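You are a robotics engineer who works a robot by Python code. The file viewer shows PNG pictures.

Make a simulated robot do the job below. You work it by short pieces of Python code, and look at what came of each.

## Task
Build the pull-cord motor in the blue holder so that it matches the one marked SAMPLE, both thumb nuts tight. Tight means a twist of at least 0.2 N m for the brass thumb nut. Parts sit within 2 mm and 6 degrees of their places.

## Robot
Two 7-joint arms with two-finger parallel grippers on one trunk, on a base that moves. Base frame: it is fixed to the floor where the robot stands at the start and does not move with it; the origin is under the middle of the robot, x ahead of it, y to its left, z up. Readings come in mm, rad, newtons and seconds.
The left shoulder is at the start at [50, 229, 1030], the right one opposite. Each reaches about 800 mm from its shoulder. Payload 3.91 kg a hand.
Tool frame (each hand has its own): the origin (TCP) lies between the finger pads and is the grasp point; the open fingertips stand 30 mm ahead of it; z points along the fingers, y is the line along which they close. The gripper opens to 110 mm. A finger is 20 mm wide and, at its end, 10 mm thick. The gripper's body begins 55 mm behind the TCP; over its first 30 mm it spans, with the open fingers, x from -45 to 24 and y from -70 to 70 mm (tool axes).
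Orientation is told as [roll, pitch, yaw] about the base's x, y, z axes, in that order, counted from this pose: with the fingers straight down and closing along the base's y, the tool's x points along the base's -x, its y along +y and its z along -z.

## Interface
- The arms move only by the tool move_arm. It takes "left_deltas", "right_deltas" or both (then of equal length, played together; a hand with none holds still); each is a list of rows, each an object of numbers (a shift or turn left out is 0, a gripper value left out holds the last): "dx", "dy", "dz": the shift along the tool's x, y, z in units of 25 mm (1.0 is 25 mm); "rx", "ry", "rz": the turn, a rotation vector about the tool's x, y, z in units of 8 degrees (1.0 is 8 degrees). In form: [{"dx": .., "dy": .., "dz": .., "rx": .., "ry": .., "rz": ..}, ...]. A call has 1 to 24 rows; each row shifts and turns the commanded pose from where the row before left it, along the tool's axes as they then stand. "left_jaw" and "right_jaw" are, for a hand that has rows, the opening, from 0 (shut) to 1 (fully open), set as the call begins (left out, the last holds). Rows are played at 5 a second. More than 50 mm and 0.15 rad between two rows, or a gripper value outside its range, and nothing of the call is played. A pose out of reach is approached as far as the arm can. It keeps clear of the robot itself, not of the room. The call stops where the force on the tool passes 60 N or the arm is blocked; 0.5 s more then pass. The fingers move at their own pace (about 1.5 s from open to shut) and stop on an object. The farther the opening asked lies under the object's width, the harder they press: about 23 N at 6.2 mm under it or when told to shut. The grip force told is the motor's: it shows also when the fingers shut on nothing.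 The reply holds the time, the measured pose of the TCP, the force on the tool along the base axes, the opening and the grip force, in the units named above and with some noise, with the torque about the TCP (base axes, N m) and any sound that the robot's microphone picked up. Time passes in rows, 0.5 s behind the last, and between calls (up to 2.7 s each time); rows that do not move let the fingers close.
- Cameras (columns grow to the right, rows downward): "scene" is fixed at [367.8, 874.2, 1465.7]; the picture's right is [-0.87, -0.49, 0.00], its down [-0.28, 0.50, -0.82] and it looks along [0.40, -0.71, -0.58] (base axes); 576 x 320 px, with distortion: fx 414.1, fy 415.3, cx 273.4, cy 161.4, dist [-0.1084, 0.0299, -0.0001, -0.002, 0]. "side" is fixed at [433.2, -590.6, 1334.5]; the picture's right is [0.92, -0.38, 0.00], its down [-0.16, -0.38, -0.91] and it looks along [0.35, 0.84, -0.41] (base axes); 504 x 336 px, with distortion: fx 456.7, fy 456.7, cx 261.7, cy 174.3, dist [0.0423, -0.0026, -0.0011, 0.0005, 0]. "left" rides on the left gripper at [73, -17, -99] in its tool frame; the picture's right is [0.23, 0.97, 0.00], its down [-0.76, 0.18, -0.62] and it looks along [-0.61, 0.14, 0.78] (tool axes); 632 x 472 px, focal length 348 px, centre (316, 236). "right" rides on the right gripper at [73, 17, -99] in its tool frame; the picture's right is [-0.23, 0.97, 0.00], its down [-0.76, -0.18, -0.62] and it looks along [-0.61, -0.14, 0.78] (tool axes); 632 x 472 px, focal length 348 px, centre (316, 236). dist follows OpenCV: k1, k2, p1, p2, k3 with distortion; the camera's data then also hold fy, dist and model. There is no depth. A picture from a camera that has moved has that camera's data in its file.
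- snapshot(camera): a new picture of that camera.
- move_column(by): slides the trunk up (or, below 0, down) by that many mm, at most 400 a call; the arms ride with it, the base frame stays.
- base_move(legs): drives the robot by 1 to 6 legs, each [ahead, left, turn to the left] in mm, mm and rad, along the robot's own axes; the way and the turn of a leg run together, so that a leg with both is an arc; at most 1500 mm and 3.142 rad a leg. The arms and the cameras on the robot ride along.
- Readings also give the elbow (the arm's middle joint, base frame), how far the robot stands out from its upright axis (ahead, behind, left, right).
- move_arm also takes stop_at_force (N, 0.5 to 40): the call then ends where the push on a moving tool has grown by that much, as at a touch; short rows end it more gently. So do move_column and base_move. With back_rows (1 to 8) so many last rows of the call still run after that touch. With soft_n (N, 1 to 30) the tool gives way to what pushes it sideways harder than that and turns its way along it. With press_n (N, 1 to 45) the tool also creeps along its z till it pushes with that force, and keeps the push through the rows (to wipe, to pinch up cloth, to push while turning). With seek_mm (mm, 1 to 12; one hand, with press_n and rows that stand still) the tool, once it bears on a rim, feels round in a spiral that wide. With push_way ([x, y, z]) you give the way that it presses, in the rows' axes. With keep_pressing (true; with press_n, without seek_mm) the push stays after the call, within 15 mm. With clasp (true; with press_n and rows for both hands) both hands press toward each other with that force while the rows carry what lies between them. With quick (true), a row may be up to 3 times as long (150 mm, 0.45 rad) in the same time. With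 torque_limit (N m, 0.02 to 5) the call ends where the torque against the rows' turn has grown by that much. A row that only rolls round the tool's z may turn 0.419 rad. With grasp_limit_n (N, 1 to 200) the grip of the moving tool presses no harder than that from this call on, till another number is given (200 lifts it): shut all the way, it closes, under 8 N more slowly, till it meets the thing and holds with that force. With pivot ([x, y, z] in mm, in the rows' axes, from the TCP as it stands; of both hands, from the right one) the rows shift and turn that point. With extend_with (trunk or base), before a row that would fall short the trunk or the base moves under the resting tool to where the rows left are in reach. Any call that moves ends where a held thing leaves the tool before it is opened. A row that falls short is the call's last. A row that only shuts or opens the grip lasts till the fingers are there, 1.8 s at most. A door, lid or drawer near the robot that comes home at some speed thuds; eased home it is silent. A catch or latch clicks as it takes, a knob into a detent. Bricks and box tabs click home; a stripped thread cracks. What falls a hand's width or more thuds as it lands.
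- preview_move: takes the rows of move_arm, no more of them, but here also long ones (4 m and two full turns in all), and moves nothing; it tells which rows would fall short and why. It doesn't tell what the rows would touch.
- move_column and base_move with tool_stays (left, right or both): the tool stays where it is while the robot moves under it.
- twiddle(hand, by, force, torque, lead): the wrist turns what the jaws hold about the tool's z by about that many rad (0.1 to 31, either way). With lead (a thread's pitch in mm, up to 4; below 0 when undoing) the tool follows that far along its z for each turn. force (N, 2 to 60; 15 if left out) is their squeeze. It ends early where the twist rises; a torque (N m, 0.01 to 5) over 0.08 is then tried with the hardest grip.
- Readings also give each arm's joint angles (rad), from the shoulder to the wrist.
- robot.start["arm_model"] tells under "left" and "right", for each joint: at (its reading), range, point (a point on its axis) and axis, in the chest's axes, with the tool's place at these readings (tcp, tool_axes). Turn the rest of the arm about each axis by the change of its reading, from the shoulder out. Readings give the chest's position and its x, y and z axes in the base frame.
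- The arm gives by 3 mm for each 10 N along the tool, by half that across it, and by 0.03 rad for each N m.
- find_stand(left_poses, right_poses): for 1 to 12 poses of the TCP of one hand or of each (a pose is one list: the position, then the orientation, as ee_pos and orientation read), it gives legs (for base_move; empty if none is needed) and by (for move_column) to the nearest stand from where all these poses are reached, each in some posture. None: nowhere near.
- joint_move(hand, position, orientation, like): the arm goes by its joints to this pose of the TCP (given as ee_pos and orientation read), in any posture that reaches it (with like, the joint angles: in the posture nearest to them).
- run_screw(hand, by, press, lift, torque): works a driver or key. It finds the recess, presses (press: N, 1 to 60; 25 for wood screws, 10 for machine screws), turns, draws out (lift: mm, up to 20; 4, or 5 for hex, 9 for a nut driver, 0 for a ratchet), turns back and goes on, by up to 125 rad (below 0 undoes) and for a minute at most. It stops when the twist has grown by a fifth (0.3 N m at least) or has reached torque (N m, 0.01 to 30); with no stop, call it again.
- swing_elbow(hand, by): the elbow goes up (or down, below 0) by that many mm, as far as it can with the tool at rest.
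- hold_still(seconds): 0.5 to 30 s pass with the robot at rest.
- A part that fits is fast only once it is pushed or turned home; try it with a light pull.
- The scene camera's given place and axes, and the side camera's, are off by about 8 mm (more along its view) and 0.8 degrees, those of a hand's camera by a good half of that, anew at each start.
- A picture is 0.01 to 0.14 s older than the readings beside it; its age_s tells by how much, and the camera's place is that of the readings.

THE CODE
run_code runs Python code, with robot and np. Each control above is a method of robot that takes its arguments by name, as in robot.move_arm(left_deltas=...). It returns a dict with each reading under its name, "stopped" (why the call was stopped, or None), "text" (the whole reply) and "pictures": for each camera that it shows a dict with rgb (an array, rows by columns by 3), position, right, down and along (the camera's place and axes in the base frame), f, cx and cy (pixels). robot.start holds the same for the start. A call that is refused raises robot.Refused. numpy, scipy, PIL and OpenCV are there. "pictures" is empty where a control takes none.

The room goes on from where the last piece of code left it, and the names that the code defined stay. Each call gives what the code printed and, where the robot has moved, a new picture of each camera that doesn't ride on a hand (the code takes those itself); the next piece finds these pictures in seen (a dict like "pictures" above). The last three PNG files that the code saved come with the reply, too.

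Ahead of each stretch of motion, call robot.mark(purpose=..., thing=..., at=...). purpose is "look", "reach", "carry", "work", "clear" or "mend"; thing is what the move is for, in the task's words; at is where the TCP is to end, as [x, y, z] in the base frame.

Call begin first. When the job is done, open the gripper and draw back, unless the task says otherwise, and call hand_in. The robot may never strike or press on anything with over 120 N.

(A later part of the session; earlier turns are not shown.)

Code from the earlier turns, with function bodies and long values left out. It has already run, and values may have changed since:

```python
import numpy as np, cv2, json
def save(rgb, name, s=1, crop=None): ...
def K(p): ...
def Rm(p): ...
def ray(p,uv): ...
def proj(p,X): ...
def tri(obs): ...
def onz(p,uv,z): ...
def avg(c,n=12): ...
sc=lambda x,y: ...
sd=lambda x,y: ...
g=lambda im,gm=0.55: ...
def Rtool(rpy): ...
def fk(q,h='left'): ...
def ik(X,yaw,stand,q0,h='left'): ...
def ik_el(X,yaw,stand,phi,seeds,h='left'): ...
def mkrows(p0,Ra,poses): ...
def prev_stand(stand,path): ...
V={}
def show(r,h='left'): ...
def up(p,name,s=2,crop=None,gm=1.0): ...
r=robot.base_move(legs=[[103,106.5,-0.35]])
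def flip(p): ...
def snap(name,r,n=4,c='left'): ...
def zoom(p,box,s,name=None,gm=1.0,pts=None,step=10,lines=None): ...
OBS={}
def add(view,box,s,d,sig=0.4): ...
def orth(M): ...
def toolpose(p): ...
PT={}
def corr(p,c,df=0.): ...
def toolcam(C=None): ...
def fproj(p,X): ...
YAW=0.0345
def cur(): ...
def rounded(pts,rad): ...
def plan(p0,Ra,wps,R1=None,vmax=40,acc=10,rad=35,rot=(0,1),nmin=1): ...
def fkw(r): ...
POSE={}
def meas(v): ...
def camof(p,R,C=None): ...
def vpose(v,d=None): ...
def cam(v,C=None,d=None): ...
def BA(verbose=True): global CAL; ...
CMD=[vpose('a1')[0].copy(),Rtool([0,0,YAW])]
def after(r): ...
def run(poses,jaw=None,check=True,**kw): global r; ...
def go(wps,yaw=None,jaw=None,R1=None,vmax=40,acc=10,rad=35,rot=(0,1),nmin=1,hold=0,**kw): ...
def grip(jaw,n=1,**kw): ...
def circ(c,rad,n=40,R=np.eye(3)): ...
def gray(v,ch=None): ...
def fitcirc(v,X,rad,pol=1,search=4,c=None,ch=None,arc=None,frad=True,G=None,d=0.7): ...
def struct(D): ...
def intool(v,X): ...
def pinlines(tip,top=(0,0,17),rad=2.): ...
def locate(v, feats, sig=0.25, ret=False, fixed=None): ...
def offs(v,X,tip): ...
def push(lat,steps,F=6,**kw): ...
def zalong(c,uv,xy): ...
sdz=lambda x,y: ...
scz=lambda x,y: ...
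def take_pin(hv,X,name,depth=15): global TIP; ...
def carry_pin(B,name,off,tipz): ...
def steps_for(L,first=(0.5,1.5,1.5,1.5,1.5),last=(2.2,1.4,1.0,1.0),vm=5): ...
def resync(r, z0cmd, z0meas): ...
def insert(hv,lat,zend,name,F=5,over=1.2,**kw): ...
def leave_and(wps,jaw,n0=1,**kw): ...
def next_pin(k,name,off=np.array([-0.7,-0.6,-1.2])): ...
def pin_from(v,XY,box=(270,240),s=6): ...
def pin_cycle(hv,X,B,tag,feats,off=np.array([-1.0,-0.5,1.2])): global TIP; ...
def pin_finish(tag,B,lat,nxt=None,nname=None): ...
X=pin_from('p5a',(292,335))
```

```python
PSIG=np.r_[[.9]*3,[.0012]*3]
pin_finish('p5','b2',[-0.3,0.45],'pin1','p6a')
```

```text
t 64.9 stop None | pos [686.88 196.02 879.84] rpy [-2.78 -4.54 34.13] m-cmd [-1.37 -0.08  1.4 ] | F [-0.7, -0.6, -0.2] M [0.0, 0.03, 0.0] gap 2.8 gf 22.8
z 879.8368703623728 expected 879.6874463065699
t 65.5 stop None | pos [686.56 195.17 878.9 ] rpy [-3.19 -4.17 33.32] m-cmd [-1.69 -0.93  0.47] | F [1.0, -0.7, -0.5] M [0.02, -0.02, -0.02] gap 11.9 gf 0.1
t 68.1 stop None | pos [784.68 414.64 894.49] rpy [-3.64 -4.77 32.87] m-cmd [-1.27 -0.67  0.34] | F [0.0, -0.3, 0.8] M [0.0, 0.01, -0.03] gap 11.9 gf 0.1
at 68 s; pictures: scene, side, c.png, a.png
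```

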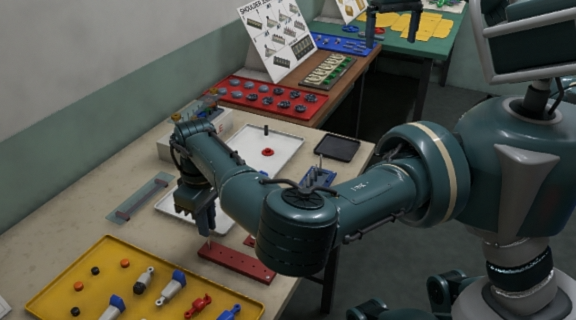

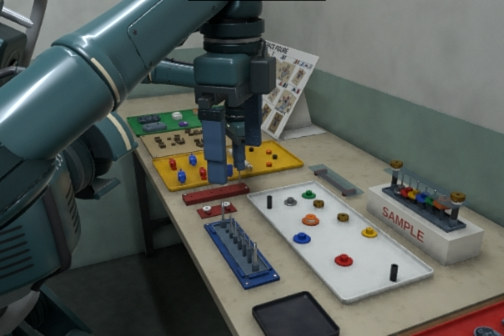

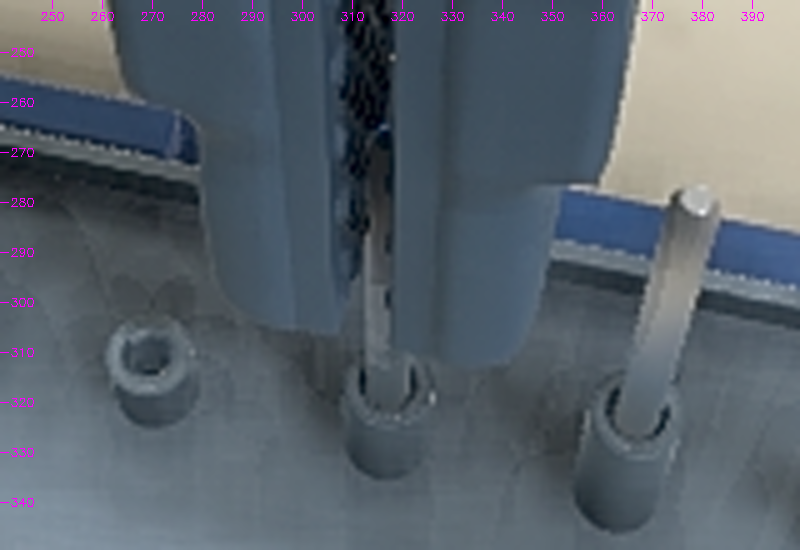

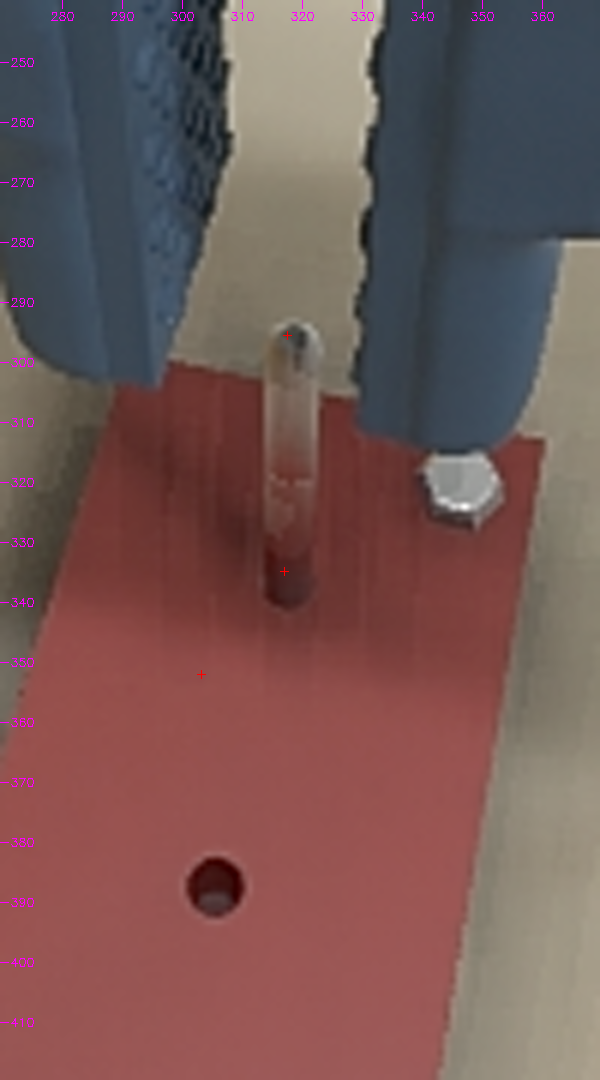

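```python
POSE['p6a']=np.array([0,0,-0.7,0,0,0])
X=pin_from('p6a',(293,336));print(X,intool('p6a',X))
pin_cycle('p6a',X,'b1','p6',[('w1',3.45,1),('w2',3.45,1)],off=np.array([-1.4,0.2,0.3]))
zoom(V['p6h'],(170,260,470,400),4,'b.png',gm=0.8,pts=fproj(cam('p6h'),[PT[k] for k in PT]));
```

```text
[784.73 414.17 857.2 ] [ 0.14 -0.34 36.59]
t 69.1 stop None | pos [784.81 413.98 872.35] rpy [-3.07 -4.07 32.68] m-cmd [-1.12 -0.9  -0.21] | F [-0.4, 0.4, -0.5] M [-0.01, 0.03, -0.01] gap 11.9 gf 0.0
t 69.7 stop None | pos [784.82 414.1  872.41] rpy [-1.91 -4.2  32.67] m-cmd [-1.11 -0.79 -0.15] | F [-0.4, 0.8, 0.0] M [0.01, 0.0, 0.01] gap 2.4 gf 23.0
pin top in tool [ 0.16  0.1  15.21]
t 72.4 stop None | pos [686.89 218.25 889.43] rpy [-1.31 -3.15 33.96] m-cmd [-0.74 -1.41 -0.54] | F [1.3, 0.5, -0.4] M [-0.01, -0.01, -0.02] gap 2.9 gf 22.7
p6h corr [-0.5   0.52  0.63  0.18  0.1  -0.04] res {'w1': (0.09, 7.7), 'w2': (0.1, 7.2)}
offs [ 0.13  1.07 -4.78]
at 72 s; pictures: scene, side, a.png, b.png
```

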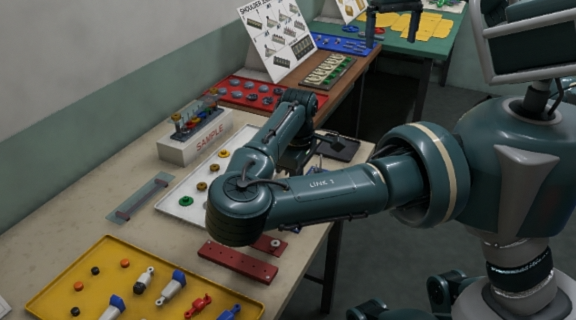

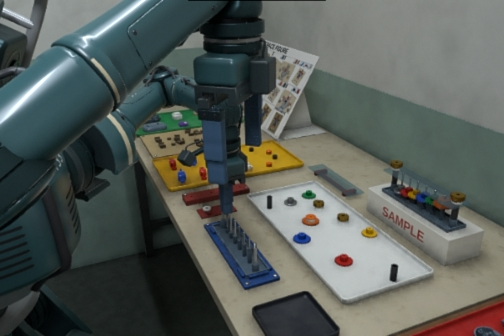

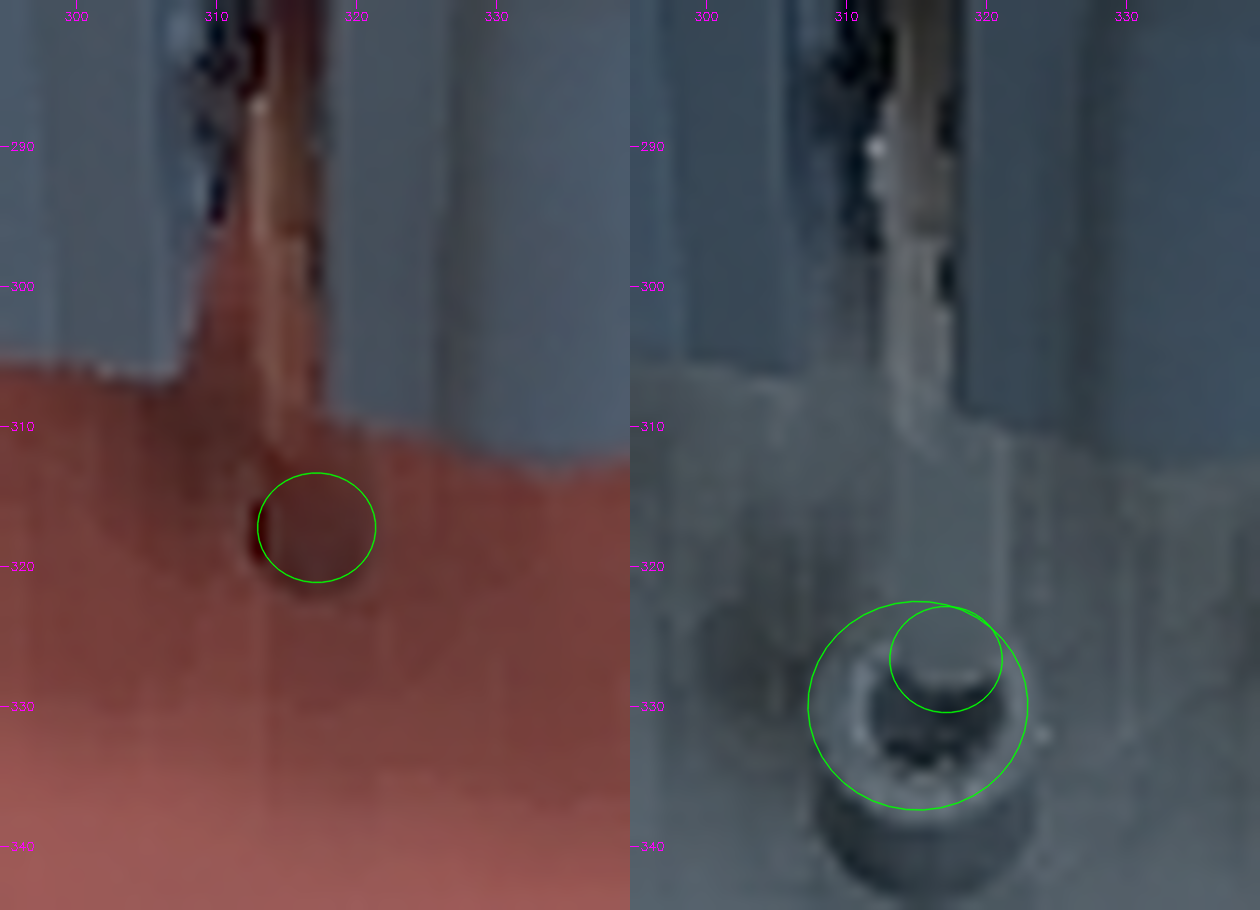

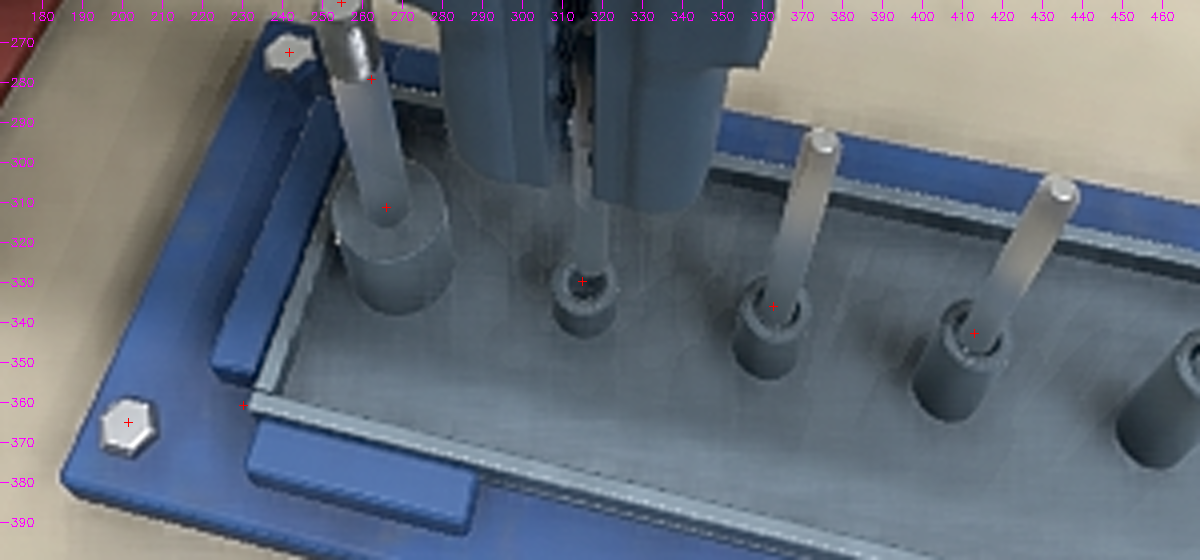

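```python
pin_finish('p6','b1',[-0.8,0.7])
zoom(V['p6i'],(170,220,570,400),3.5,'b.png',gm=0.8);
```

```text
t 74.7 stop None | pos [685.15 219.33 878.76] rpy [-2.91 -4.15 33.85] m-cmd [-1.69 -1.03  0.53] | F [-0.5, 0.0, 2.4] M [0.03, 0.02, -0.04] gap 2.9 gf 23.3
z 878.7555702876627 expected 879.5089533908516
at 75 s; pictures: scene, side, c.png, b.png
```

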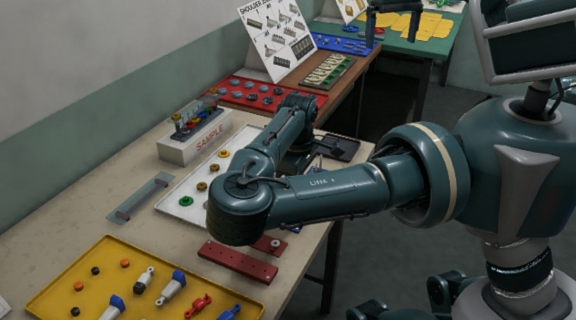

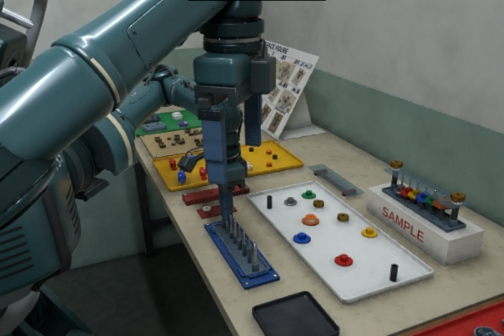

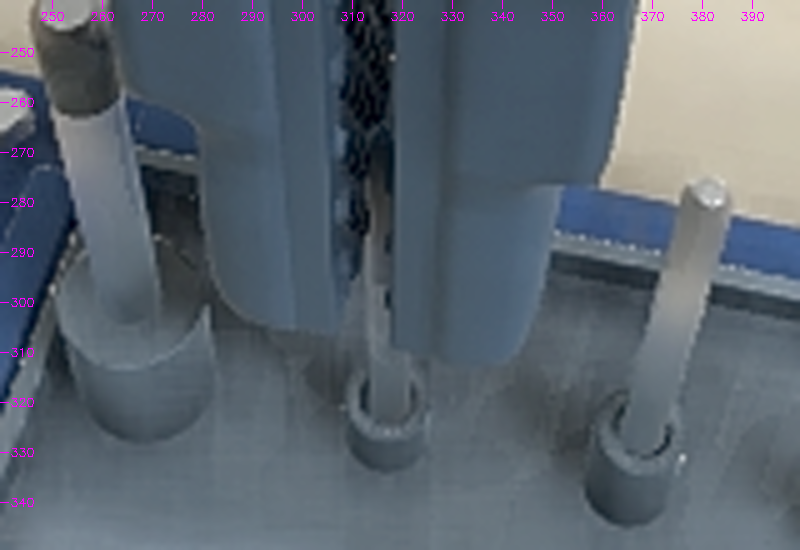

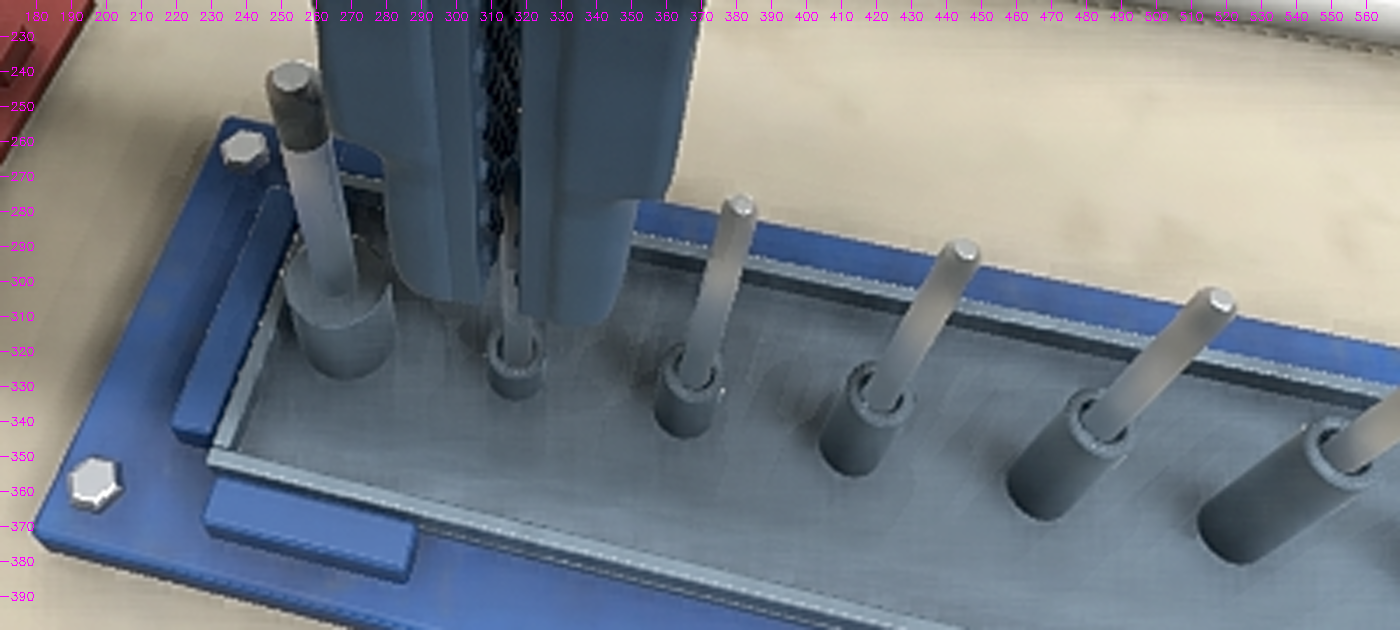

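```python
tc=toolcam()
def onx(c,uv,x,ax=0):
    o,v=ray(c,uv);return o+v*(x-o[ax])/v[ax]
for x in (10,7):
  print(x,[onx(tc,uv,x) for uv in ((376,280),(366,280),(358,313),(389,232),(250,256),(265,261))])
# gears in d2 / a0 / a4
c=cam('d2')
print('tray floor from spacer foot',zalong(c,(115+322.5/5-.5,180+908.5/5-.5),PT['spL']+[-5,2.5,0]),PT['spL'])
for k in ('grey','red','yellow','blue','green','orange','nutA','nutB','spR'): print(k,PT[k])
c=cam('a0');L=[]
for k in('orange','blue','grey'):
    X=PT[k];L+=[fproj(c,circ(X,7.5 if k!='orange' else 11)),fproj(c,circ(X-[0,0,10],17.5))]
zoom(V['a0'],(400,165,632,290),6,'a.png',lines=L)
c=cam('d2');L=[]
for k in('orange','blue','grey','red','yellow','green','nutB'):
    X=PT[k];L+=[fproj(c,circ(X,7.5 if k not in('orange','nutB') else 11)),fproj(c,circ(X-[0,0,10],17.5))]
zoom(V['d2'],(115,180,395,335),5,'b.png',lines=L);
```

```text
10 [array([ 10.  , -21.38,   0.36]), array([ 10.  , -18.27,   1.51]), array([ 10.  , -17.92,  25.47]), array([ 10.  , -21.56, -24.07]), array([10.  , 21.44,  0.66]), array([10.  , 16.25,  1.95])]
7 [array([  7.  , -21.64,   5.05]), array([  7.  , -18.39,   6.26]), array([  7.  , -18.02,  31.38]), array([  7.  , -21.84, -20.57]), array([ 7.  , 23.26,  5.37]), array([ 7.  , 17.81,  6.72])]
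tray floor from spacer foot 801.3810580487603 [817.39 295.28 834.16]
grey [874.14 297.48 817.63]
red [863.43  36.09 817.73]
yellow [967.9  101.95 817.05]
blue [824.67 139.51 817.34]
green [932.35 312.91 818.13]
orange [876.12 198.07 818.01]
nutA [928.47 255.39 817.18]
nutB [946.67 174.6  816.75]
spR [916.65 -46.66 834.69]
at 75 s; pictures: a.png, b.png
```

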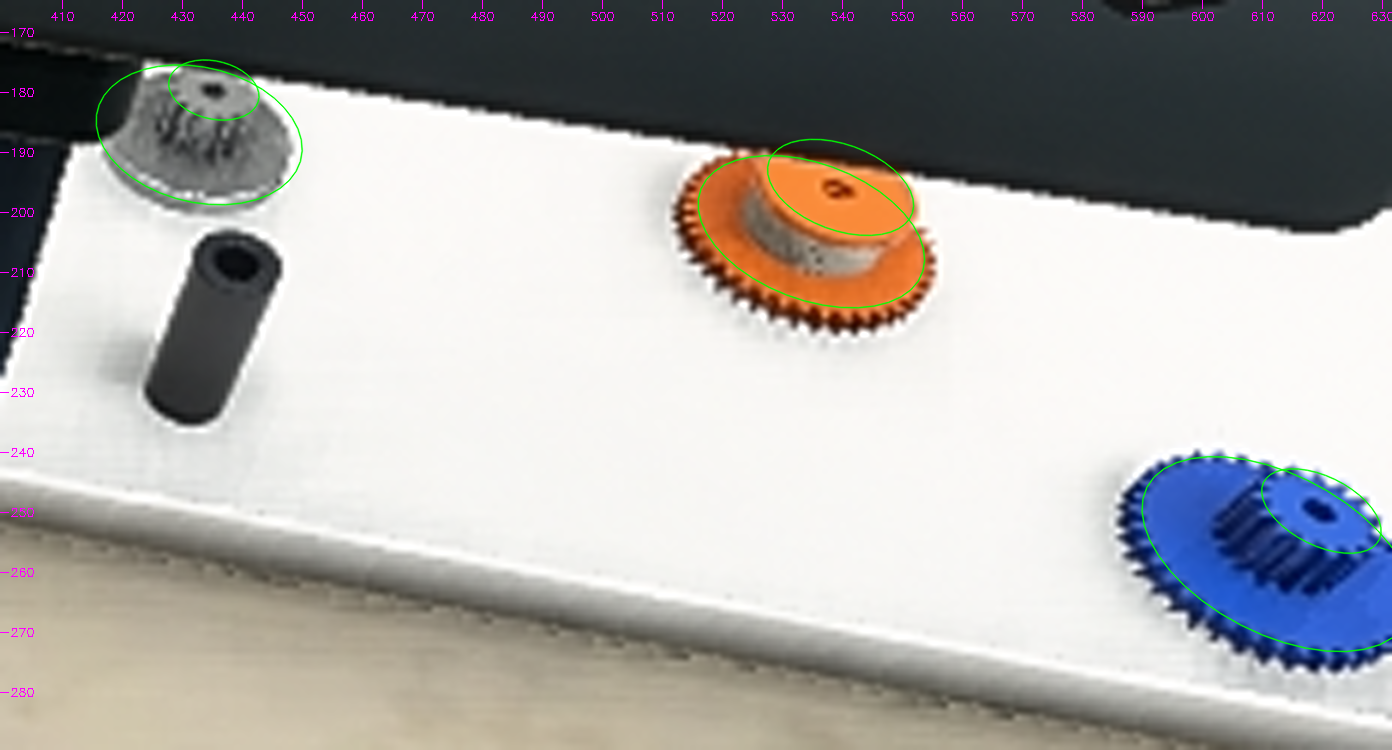

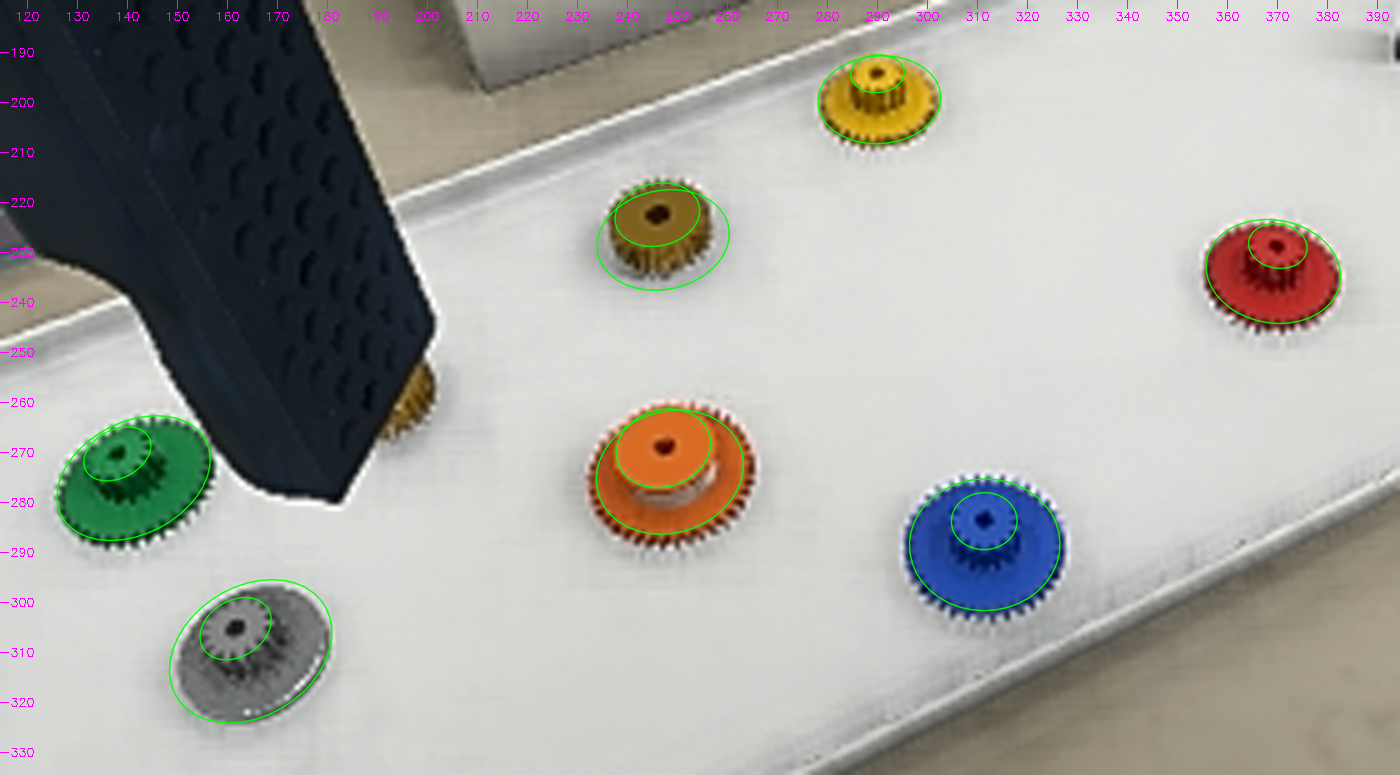

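```python
robot.mark(purpose='clear',thing='last axle, seated',at=[686,220,915]);grip(11);snap('p6r',r)
YG=YAW-np.pi/2
X=PT['grey']
robot.mark(purpose='reach',thing='grey gear',at=[X[0],X[1],X[2]+22])
c=CMD[0].copy();t=X+[1.2,0.5,30+14]
poses=plan(CMD[0],CMD[1],[[c[0],c[1],930],[t[0]-25,t[1]-10,925],t],Rtool([0,0,YG]),vmax=30,acc=9,rad=[28,50],rot=(0.18,0.95))
print(len(poses))
# first lift clear with the narrow opening, then open on the way
run(poses[:4])
run(poses[4:]+[poses[-1]],jaw=30)
print(r['left_joint angles'],r['left_elbow'])
snap('g1a',r)
save(V['g1a']['rgb'],'a.png',2)
zoom(V['p6r'],(230,220,560,400),4,'b.png',gm=0.8,pts=fproj(cam('p6r'),[[*PT['b%d'%i][:2],864.4] for i in range(1,7)]+[PT['b%d'%i] for i in range(1,7)]+[PT['studL']]));
```

```text
t 75.3 stop None | pos [685.15 218.44 877.35] rpy [-3.03 -5.04 33.31] m-cmd [-1.68 -1.92 -0.87] | F [-0.6, -0.6, -0.5] M [-0.01, 0.03, -0.01] gap 10.6 gf 0.1
17
t 76.7 stop None | pos [694.37 222.03 924.93] rpy [ -4.1   -6.98 -43.14] m-cmd [-0.52 -1.66  0.68] | F [0.0, 1.4, 0.3] M [0.0, -0.03, -0.01] gap 10.6 gf 0.1
t 79.5 stop None | pos [874.82 296.62 861.3 ] rpy [    1.7     -0.32 -1537.51] m-cmd [-0.52 -1.36 -0.34] | F [-0.5, -0.3, 0.0] M [-0.02, 0.02, 0.01] gap 29.6 gf 0.0
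[0.658, 1.613, -0.611, 1.71, 1.609, -1.613, -0.723] [654.1, 502.0, 1035.4]
at 80 s; pictures: scene, side, a.png, b.png
```

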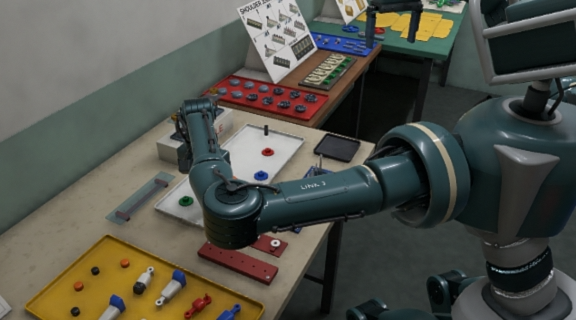

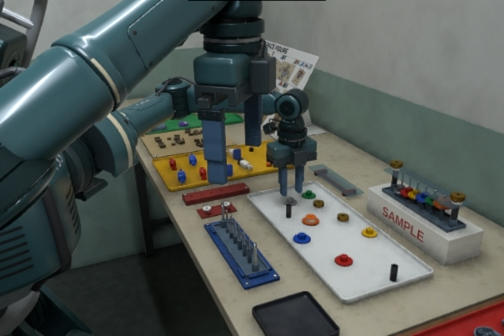

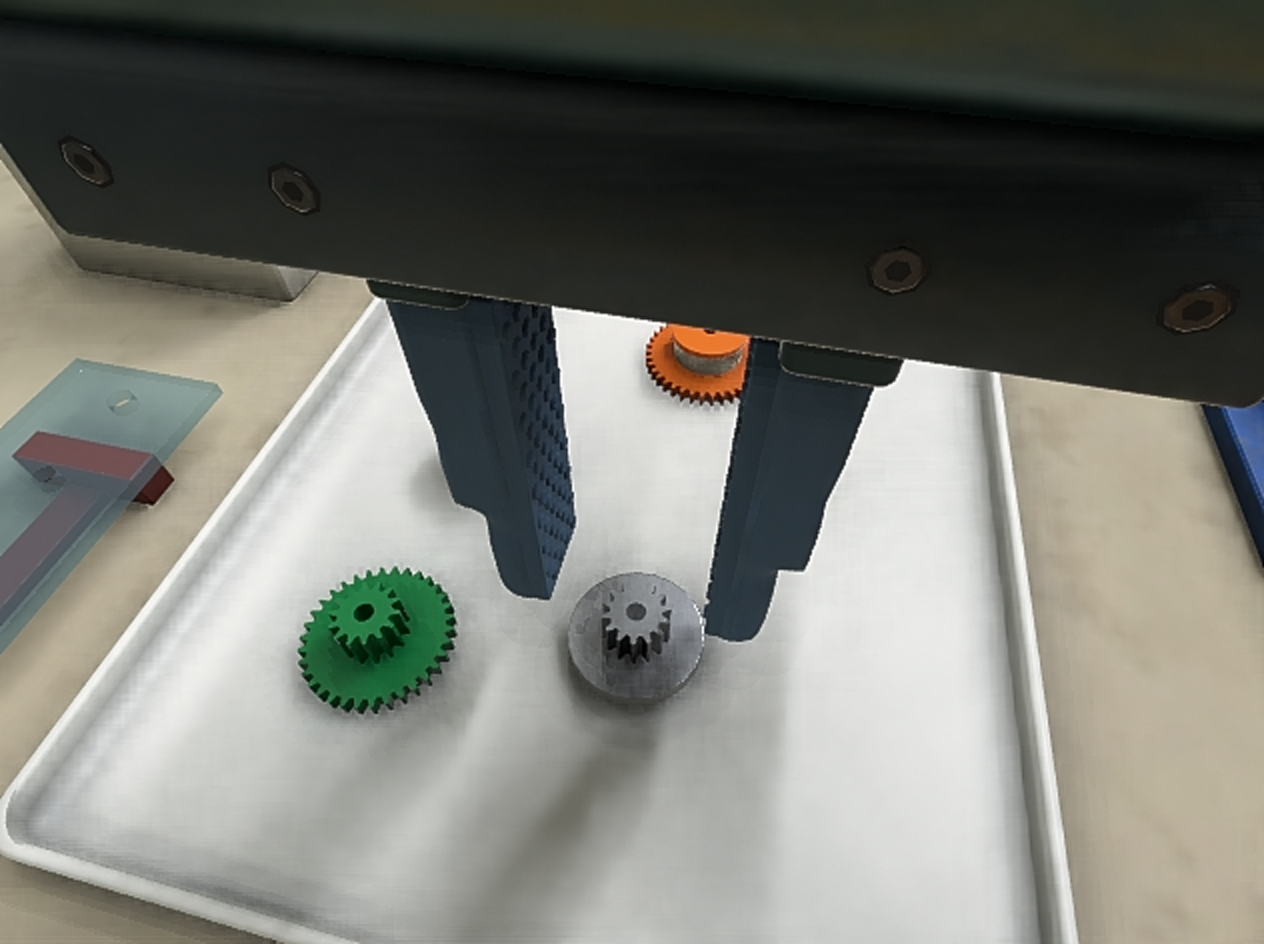

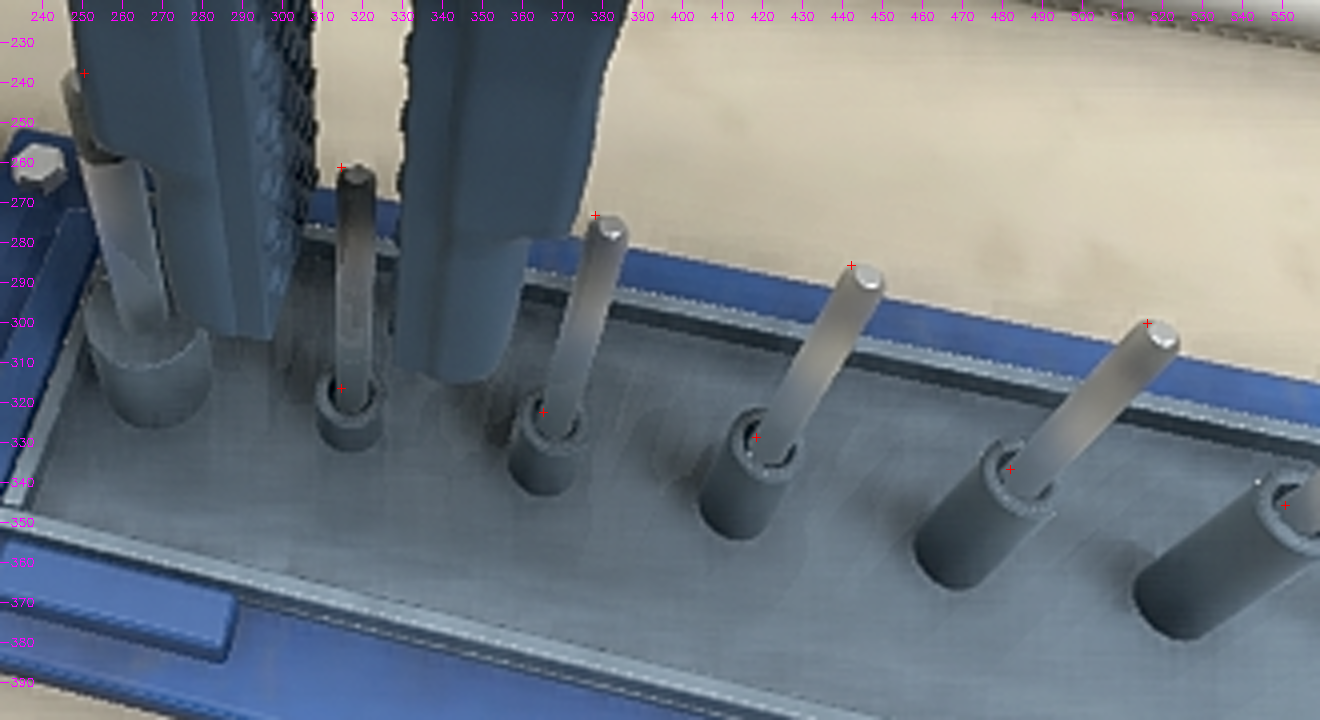

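```python
for k in('grey','green'):
    u,rr,s=fitcirc('g1a',PT[k],2.25,1,search=5);print(k,u,rr,s,u-fproj(cam('g1a'),PT[k])[0]);OBS[('g1a',k)]=(u[0],u[1],0.25)
add('p6r',(230,220),4,dict(ax1=(357,174),ax2=(611,228),ax3=(867,277),ax4=(1161,334),hsFL=(39,160),b1=(352,394)),0.4)
add('p6i',(170,220),3.5,dict(ax2=(741,206),ax3=(963,252),ax4=(1217,301),hsFL=(243,146),hsNL=(93,480),studL=(293,76),rimNL=(206,462)),0.4)
add('p6h',(170,260),4,dict(ax2=(823,141),ax3=(1060,188),hsFL=(288,51),hsNL=(127,424),rimNL=(249,405)),0.4)
add('p5h',(170,260),4,dict(ax3=(808,163),ax4=(1057,214),rimNL=(78,374)),0.4)
SDV=BA()
for k in ['grey','green','ax2','ax3','ax4','b2','b3','b4']: print(k,PT[k],SDV[k])
c=cam('g1a');X=PT['grey'];Y=PT['green']
zoom(V['g1a'],(140,270,370,370),6,'a.png',lines=[fproj(c,circ(X,8)),fproj(c,circ(X-[0,0,10.5],16.3)),fproj(c,circ(Y,8)),fproj(c,circ(Y-[0,0,10.5],18))])
print(intool('g1a',X))
```

```text
grey [317.62 305.35] 2.180665289454863 5.771664504290044 [-1.18  0.3 ]
green [181.47 305.73] 2.12848303694415 5.570339602494739 [-1.24  1.32]
he [-1.    0.54  3.91] [-1.85  1.23 -0.2 ] sd [0.23 0.66 0.87] [1.59 1.39 1.17] fg [ 9.79 29.59  0.83] df -0.06 camtool [ 71.66 -15.78 -95.91]
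d2 rms 0.25 worst pin1 0.5 [-0.59 -1.26  0.47 -0.1  -0.08 -0.76]
d1 rms 0.23 worst b5 0.43 [-0.94  0.15  0.3   0.03  0.04  0.14]
SC rms 0.33 worst hsFL 0.7 
SD rms 0.41 worst hsFL 0.96 
a0 rms 0.27 worst pb6 0.73 [-0.23 -0.02 -0.46 -0.44  0.55  0.23]
a1 rms 0.13 worst pb6 0.21 [ 0.24 -0.58 -0.1   0.03 -0.21 -0.17]
a2 rms 0.08 worst rsN 0.1 [-0.08 -0.07  0.15  0.09  0.01 -0.47]
a3 rms 0.11 worst pb6 0.14 [-0.44 -0.54 -0.46  0.03  0.2  -0.06]
a4 rms 0.23 worst rimNL 0.53 [ 0.21 -0.49  0.27  0.63 -0.3   0.66]
a5 rms 0.11 worst b4 0.14 [ 0.62  0.1   0.18 -0.01 -0.07  0.02]
a6 rms 0.11 worst b2 0.16 [ 0.55 -0.95  0.14 -0.07 -0.02  0.07]
a7 rms 0.18 worst b4 0.24 [ 0.23  0.06 -0.35 -0.06 -0.04 -0.14]
a8 rms 0.10 worst b4 0.15 [-0.8   0.5  -0.25 -0.16  0.09  0.26]
a9 rms 0.10 worst pin5 0.14 [-0.01  0.   -0.4  -0.   -0.06  0.38]
p2g rms 0.08 worst w2 0.11 [ 0.09  0.53  0.28 -0.04  0.01  0.23]
p2h rms 0.25 worst b4 0.39 [-0.64 -0.15  0.72  0.12  0.14  0.29]
p2i rms 0.13 worst b2 0.16 [ 0.   -0.04 -0.09  0.02 -0.02 -0.09]
p3a rms 0.02 worst pb6 0.02 [ 0.3  -0.46  0.04 -0.07 -0.04  0.03]
p3h rms 0.13 worst b1 0.15 [ 0.2   0.39 -0.12 -0.07 -0.02  0.06]
p4h rms 0.08 worst b2 0.09 [-0.11  0.84  0.05  0.08  0.02  0.02]
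p5h rms 0.12 worst rimNL 0.15 [0.   1.89 0.22 0.07 0.06 0.19]
p6h rms 0.24 worst rimNL 0.38 [-0.39  0.28  0.23  0.27  0.01 -0.49]
g1a rms 0.02 worst green 0.02 [-0.02 -0.35  0.26 -0.02 -0.04 -0.06]
p6r rms 0.20 worst ax2 0.25 [ 0.69  0.86 -0.49  0.12  0.01 -0.15]
p6i rms 0.32 worst rimNL 0.46 [ 0.91 -0.22 -0.52 -0.35 -0.33 -0.27]
fing [ 0.21  0.53 -0.13 -0.45  0.04 -0.24  0.11  0.14  0.38  0.15 -0.26 -0.18 -0.54  0.57  0.11 -0.31]
grey [874.66 297.11 817.25] [0.64 0.43 1.27]
green [933.17 312.87 817.18] [0.93 0.52 1.46]
ax2 [686.11 195.16 865.04] [2.42 0.34 3.92]
ax3 [687.56 172.27 863.88] [1.1  0.44 1.99]
ax4 [688.16 147.65 864.28] [1.3  0.86 2.24]
b2 [687.17 195.2  822.45] [0.33 0.26 1.09]
b3 [687.92 172.12 827.42] [0.34 0.26 1.1 ]
b4 [688.71 147.04 832.39] [0.35 0.27 1.1 ]
[ 0.85 -0.18 44.31]
at 80 s; pictures: a.png
```

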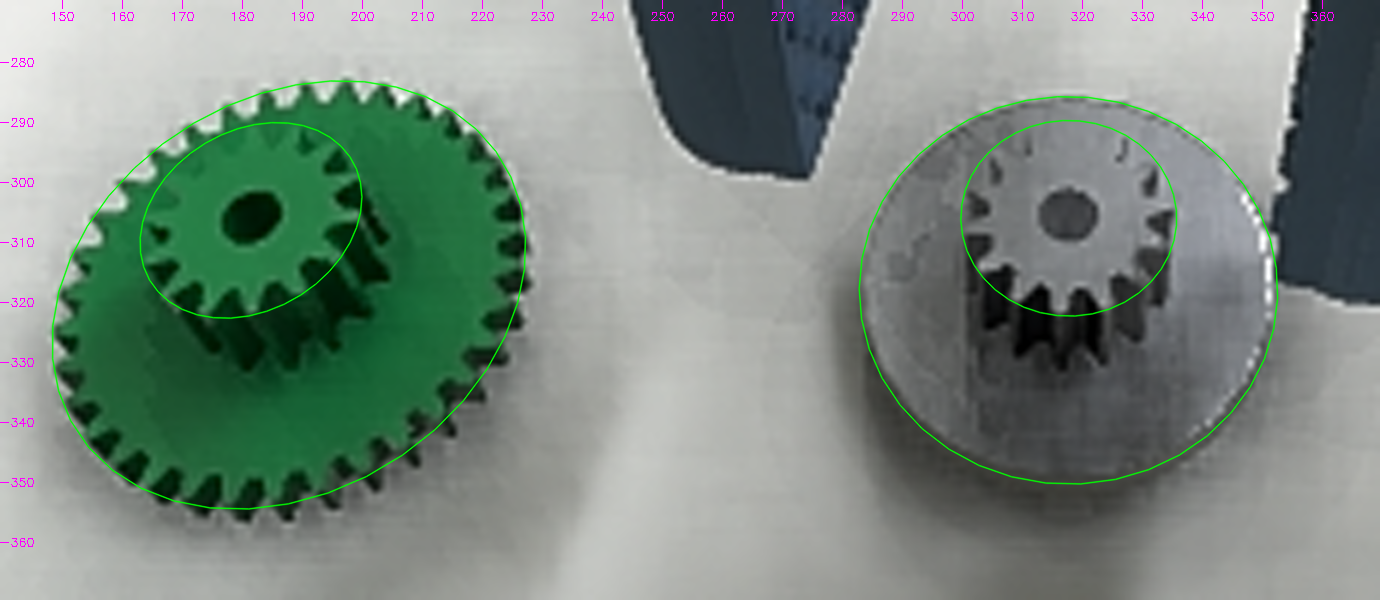

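```python
def toolcirc(v,X0,rad,pol=1,search=4,**kw):
    # circle of a held part: returns its pixel
    return fitcirc(v,np.array(X0,float),rad,pol,search=search,c=toolcamz(),**kw)
def toolcamz(): return toolcam()
def take(hv,X,name,ztop,thing,**kw):
    d=offs(hv,X,np.array([0,0,ztop]))
    go([CMD[0]+d],acc=6)
    snap(name+'0',r)
    grip(0,**kw);snap(name,r)
def carry(B,zt,name,off,zc=928,rad=None,**kw):
    c=CMD[0].copy();t=np.array([B[0],B[1],zt])-off
    go([[c[0],c[1],zc],[t[0],t[1],zc],t],rad=rad or [zc-c[2]-18,zc-t[2]-3],vmax=45,acc=10,hold=1,**kw)
    snap(name,r)
take('g1a',PT['grey'],'g1g',22.5,'grey gear')
u0=fitcirc('g1g0',PT['grey'],2.25,1)[0];print('before grip',u0,onz(tc,u0,22.5),intool('g1g0',PT['grey']))
robot.mark(purpose='carry',thing='grey gear to the first axle',at=[686.4,219,856])
carry(PT['b1'],909,'g1h',np.array([-1.2,-0.6,0.]))
tc=toolcam()
for v in('g1g','g1h'):
    u,rr,s=toolcirc(v,[0,0,22.5],2.25);print(v,u,rr,s,onz(tc,u,22.5))
save(V['g1h']['rgb'],'a.png',2)
zoom(V['g1g'],(260,230,380,350),7,'b.png');
```

```text
t 80.7 stop None | pos [873.59 296.31 839.63] rpy [    1.79    -0.74 -1534.96] m-cmd [-1.58 -2.5  -0.19] | F [0.6, 0.3, 0.3] M [0.03, 0.0, -0.01] gap 29.6 gf 0.0
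t 81.5 stop None | pos [873.59 296.21 839.43] rpy [    1.81    -0.73 -1534.98] m-cmd [-1.58 -2.6  -0.39] | F [0.5, -0.2, 1.0] M [0.05, 0.0, -0.01] gap 12.2 gf 23.0
before grip [318.15 277.24] [-0.25 -0.07 22.5 ] [ 0.77  1.06 22.38]
t 84.0 stop None | pos [685.51 218.78 908.5 ] rpy [    1.42    -1.07 -1534.83] m-cmd [-2.04 -1.04 -0.5 ] | F [0.3, -0.2, 0.4] M [0.01, -0.01, 0.03] gap 12.2 gf 22.7
g1g [317.55 277.29] 2.1960929267535203 2.9050798174927577 [-0.13  0.17 22.5 ]
g1h [317.53 277.1 ] 2.147585706119657 3.8716810751875275 [-0.22  0.2  22.5 ]
at 84 s; pictures: scene, side, a.png, b.png
```

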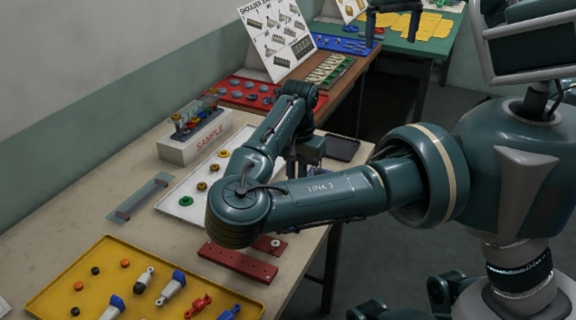

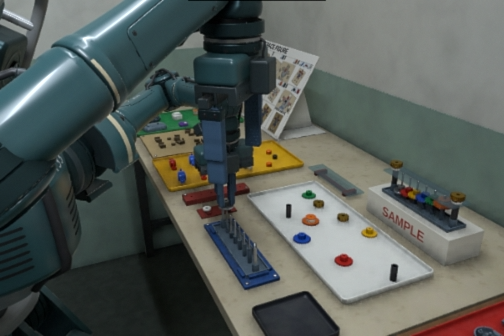

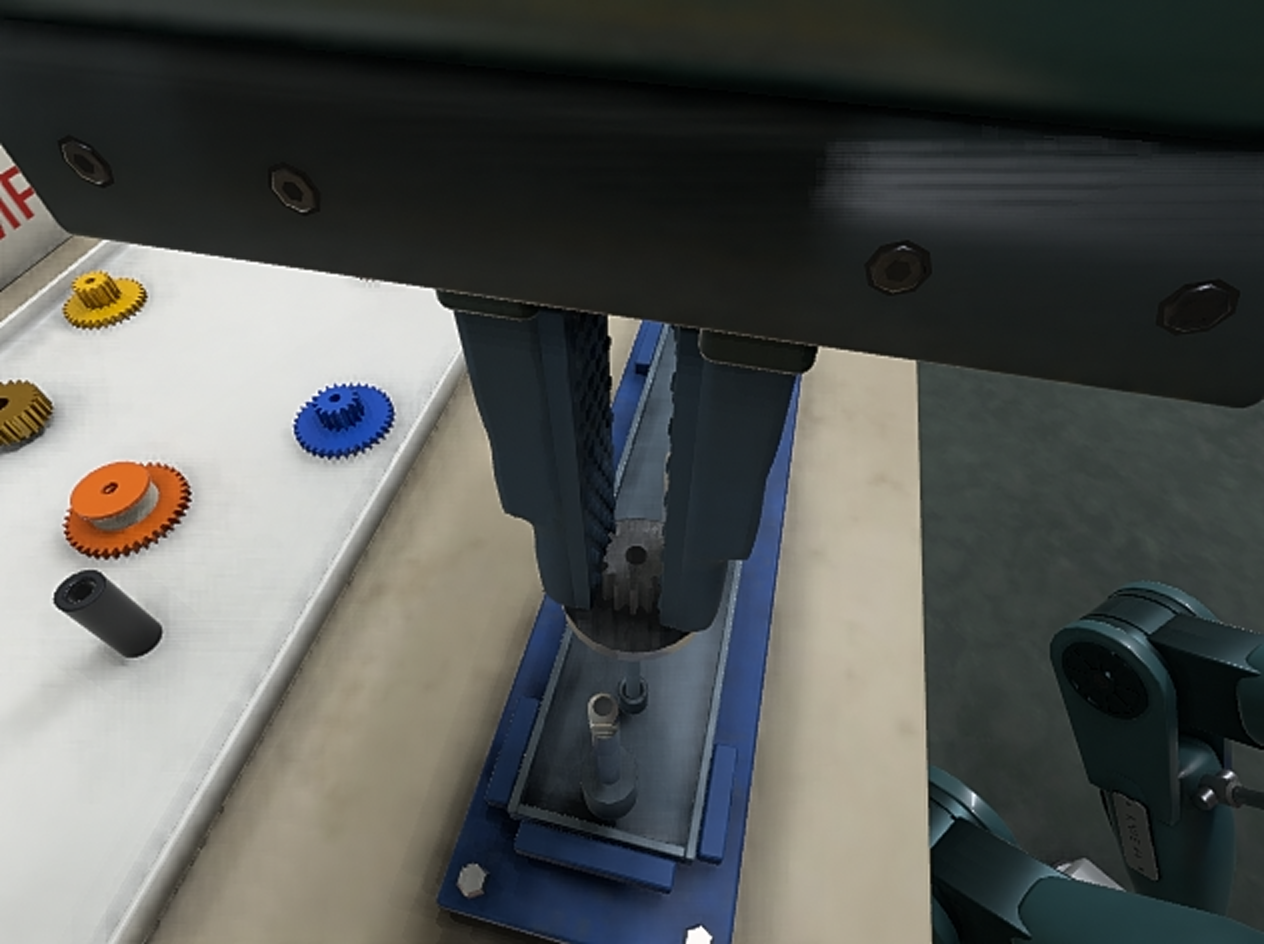

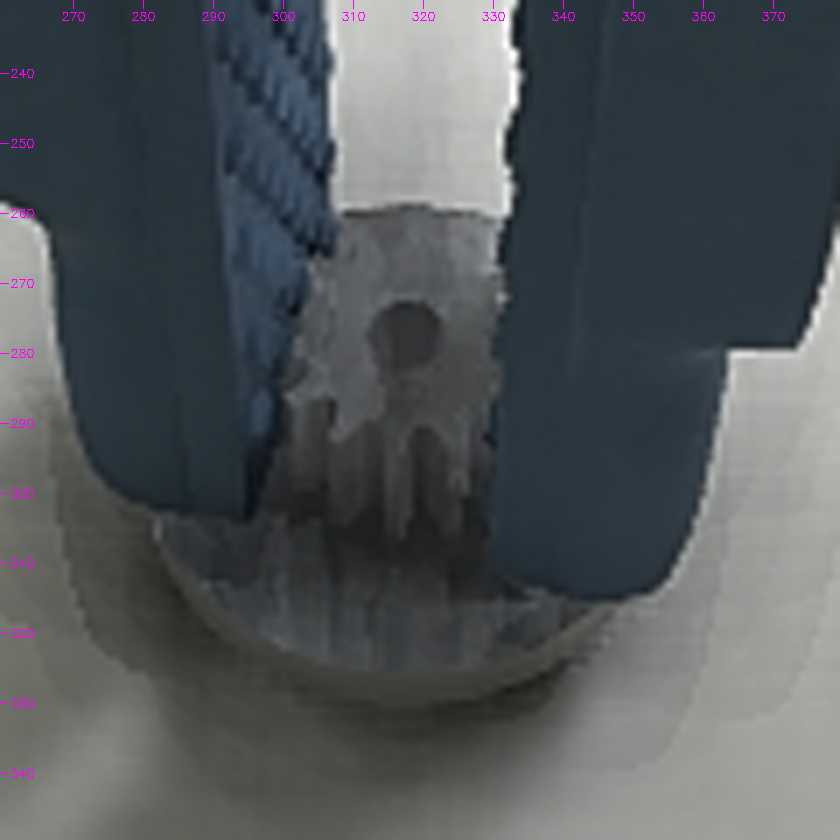

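```python
locate('g1h',[('blue',2.25,1),('orange',2.25,1),('yellow',2.25,1),('spL',3.3,1)])
c=cam('g1h')
zoom(V['g1h'],(215,320,375,472),7,'a.png',gm=0.6,pts=fproj(c,[PT[k] for k in PT]+[[*PT['b1'][:2],840]]),lines=[fproj(c,circ(PT['b1'],4)),fproj(c,circ(PT['studL'],2.4)),fproj(c,circ(PT['shL'],7))])
GT=np.array([-0.2,0.2,38.5]);print(offs('g1h',[*PT['b1'][:2],864.3],GT))
```

```text
g1h corr [ 1.48 -1.74 -0.84 -0.25 -0.6   1.01] res {'blue': (0.19, 6.0), 'orange': (1.74, 4.7), 'yellow': (0.22, 5.8), 'spL': (0.18, 0.0)}
[-0.93  2.42 -4.86]
at 84 s; pictures: a.png
```

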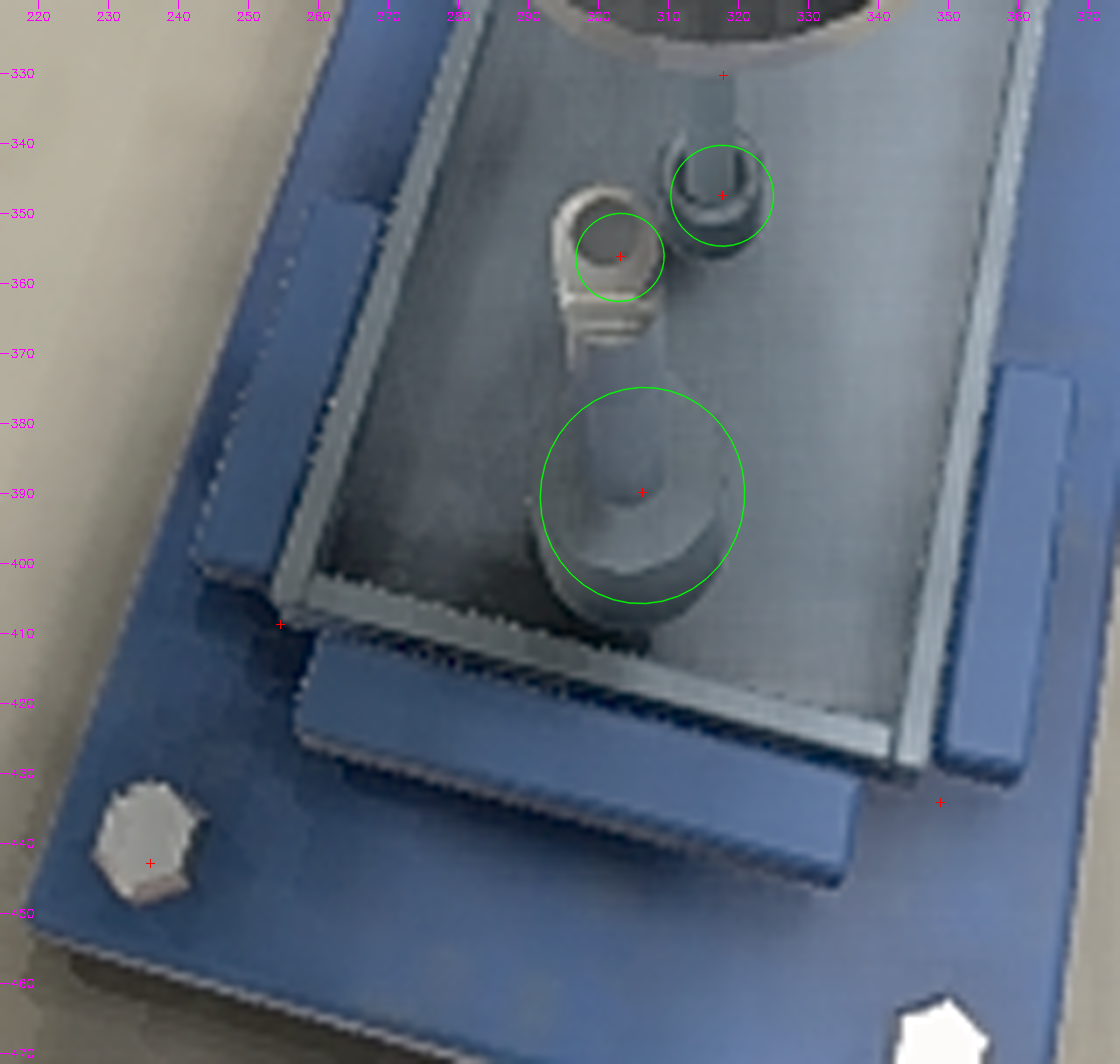

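```python
for k in('blue','orange','yellow','spL'): print(k,OBS.pop(('g1h',k),None))
add('g1h',(215,320),7,dict(studL=(603,231),b1=(711,175),shL=(627,460),rimFL=(272,610),rimNL=(924,769),hsFL=(147,832),hsNL=(940,1049)),0.35)
POSE.pop('g1h')
zoom(V['g1h'],(0,125,210,335),6,'a.png',gm=0.7,pts=fproj(cam('g1h'),[PT[k] for k in PT]));
```

```text
blue (np.float64(166.86048160668497), np.float64(198.64934116566425), 0.3)
orange None
yellow (np.float64(44.52348156557965), np.float64(139.84481799295878), 0.3)
spL (np.float64(-15.637089981179622), np.float64(419.7983444323356), 0.3)
at 84 s; pictures: a.png
```

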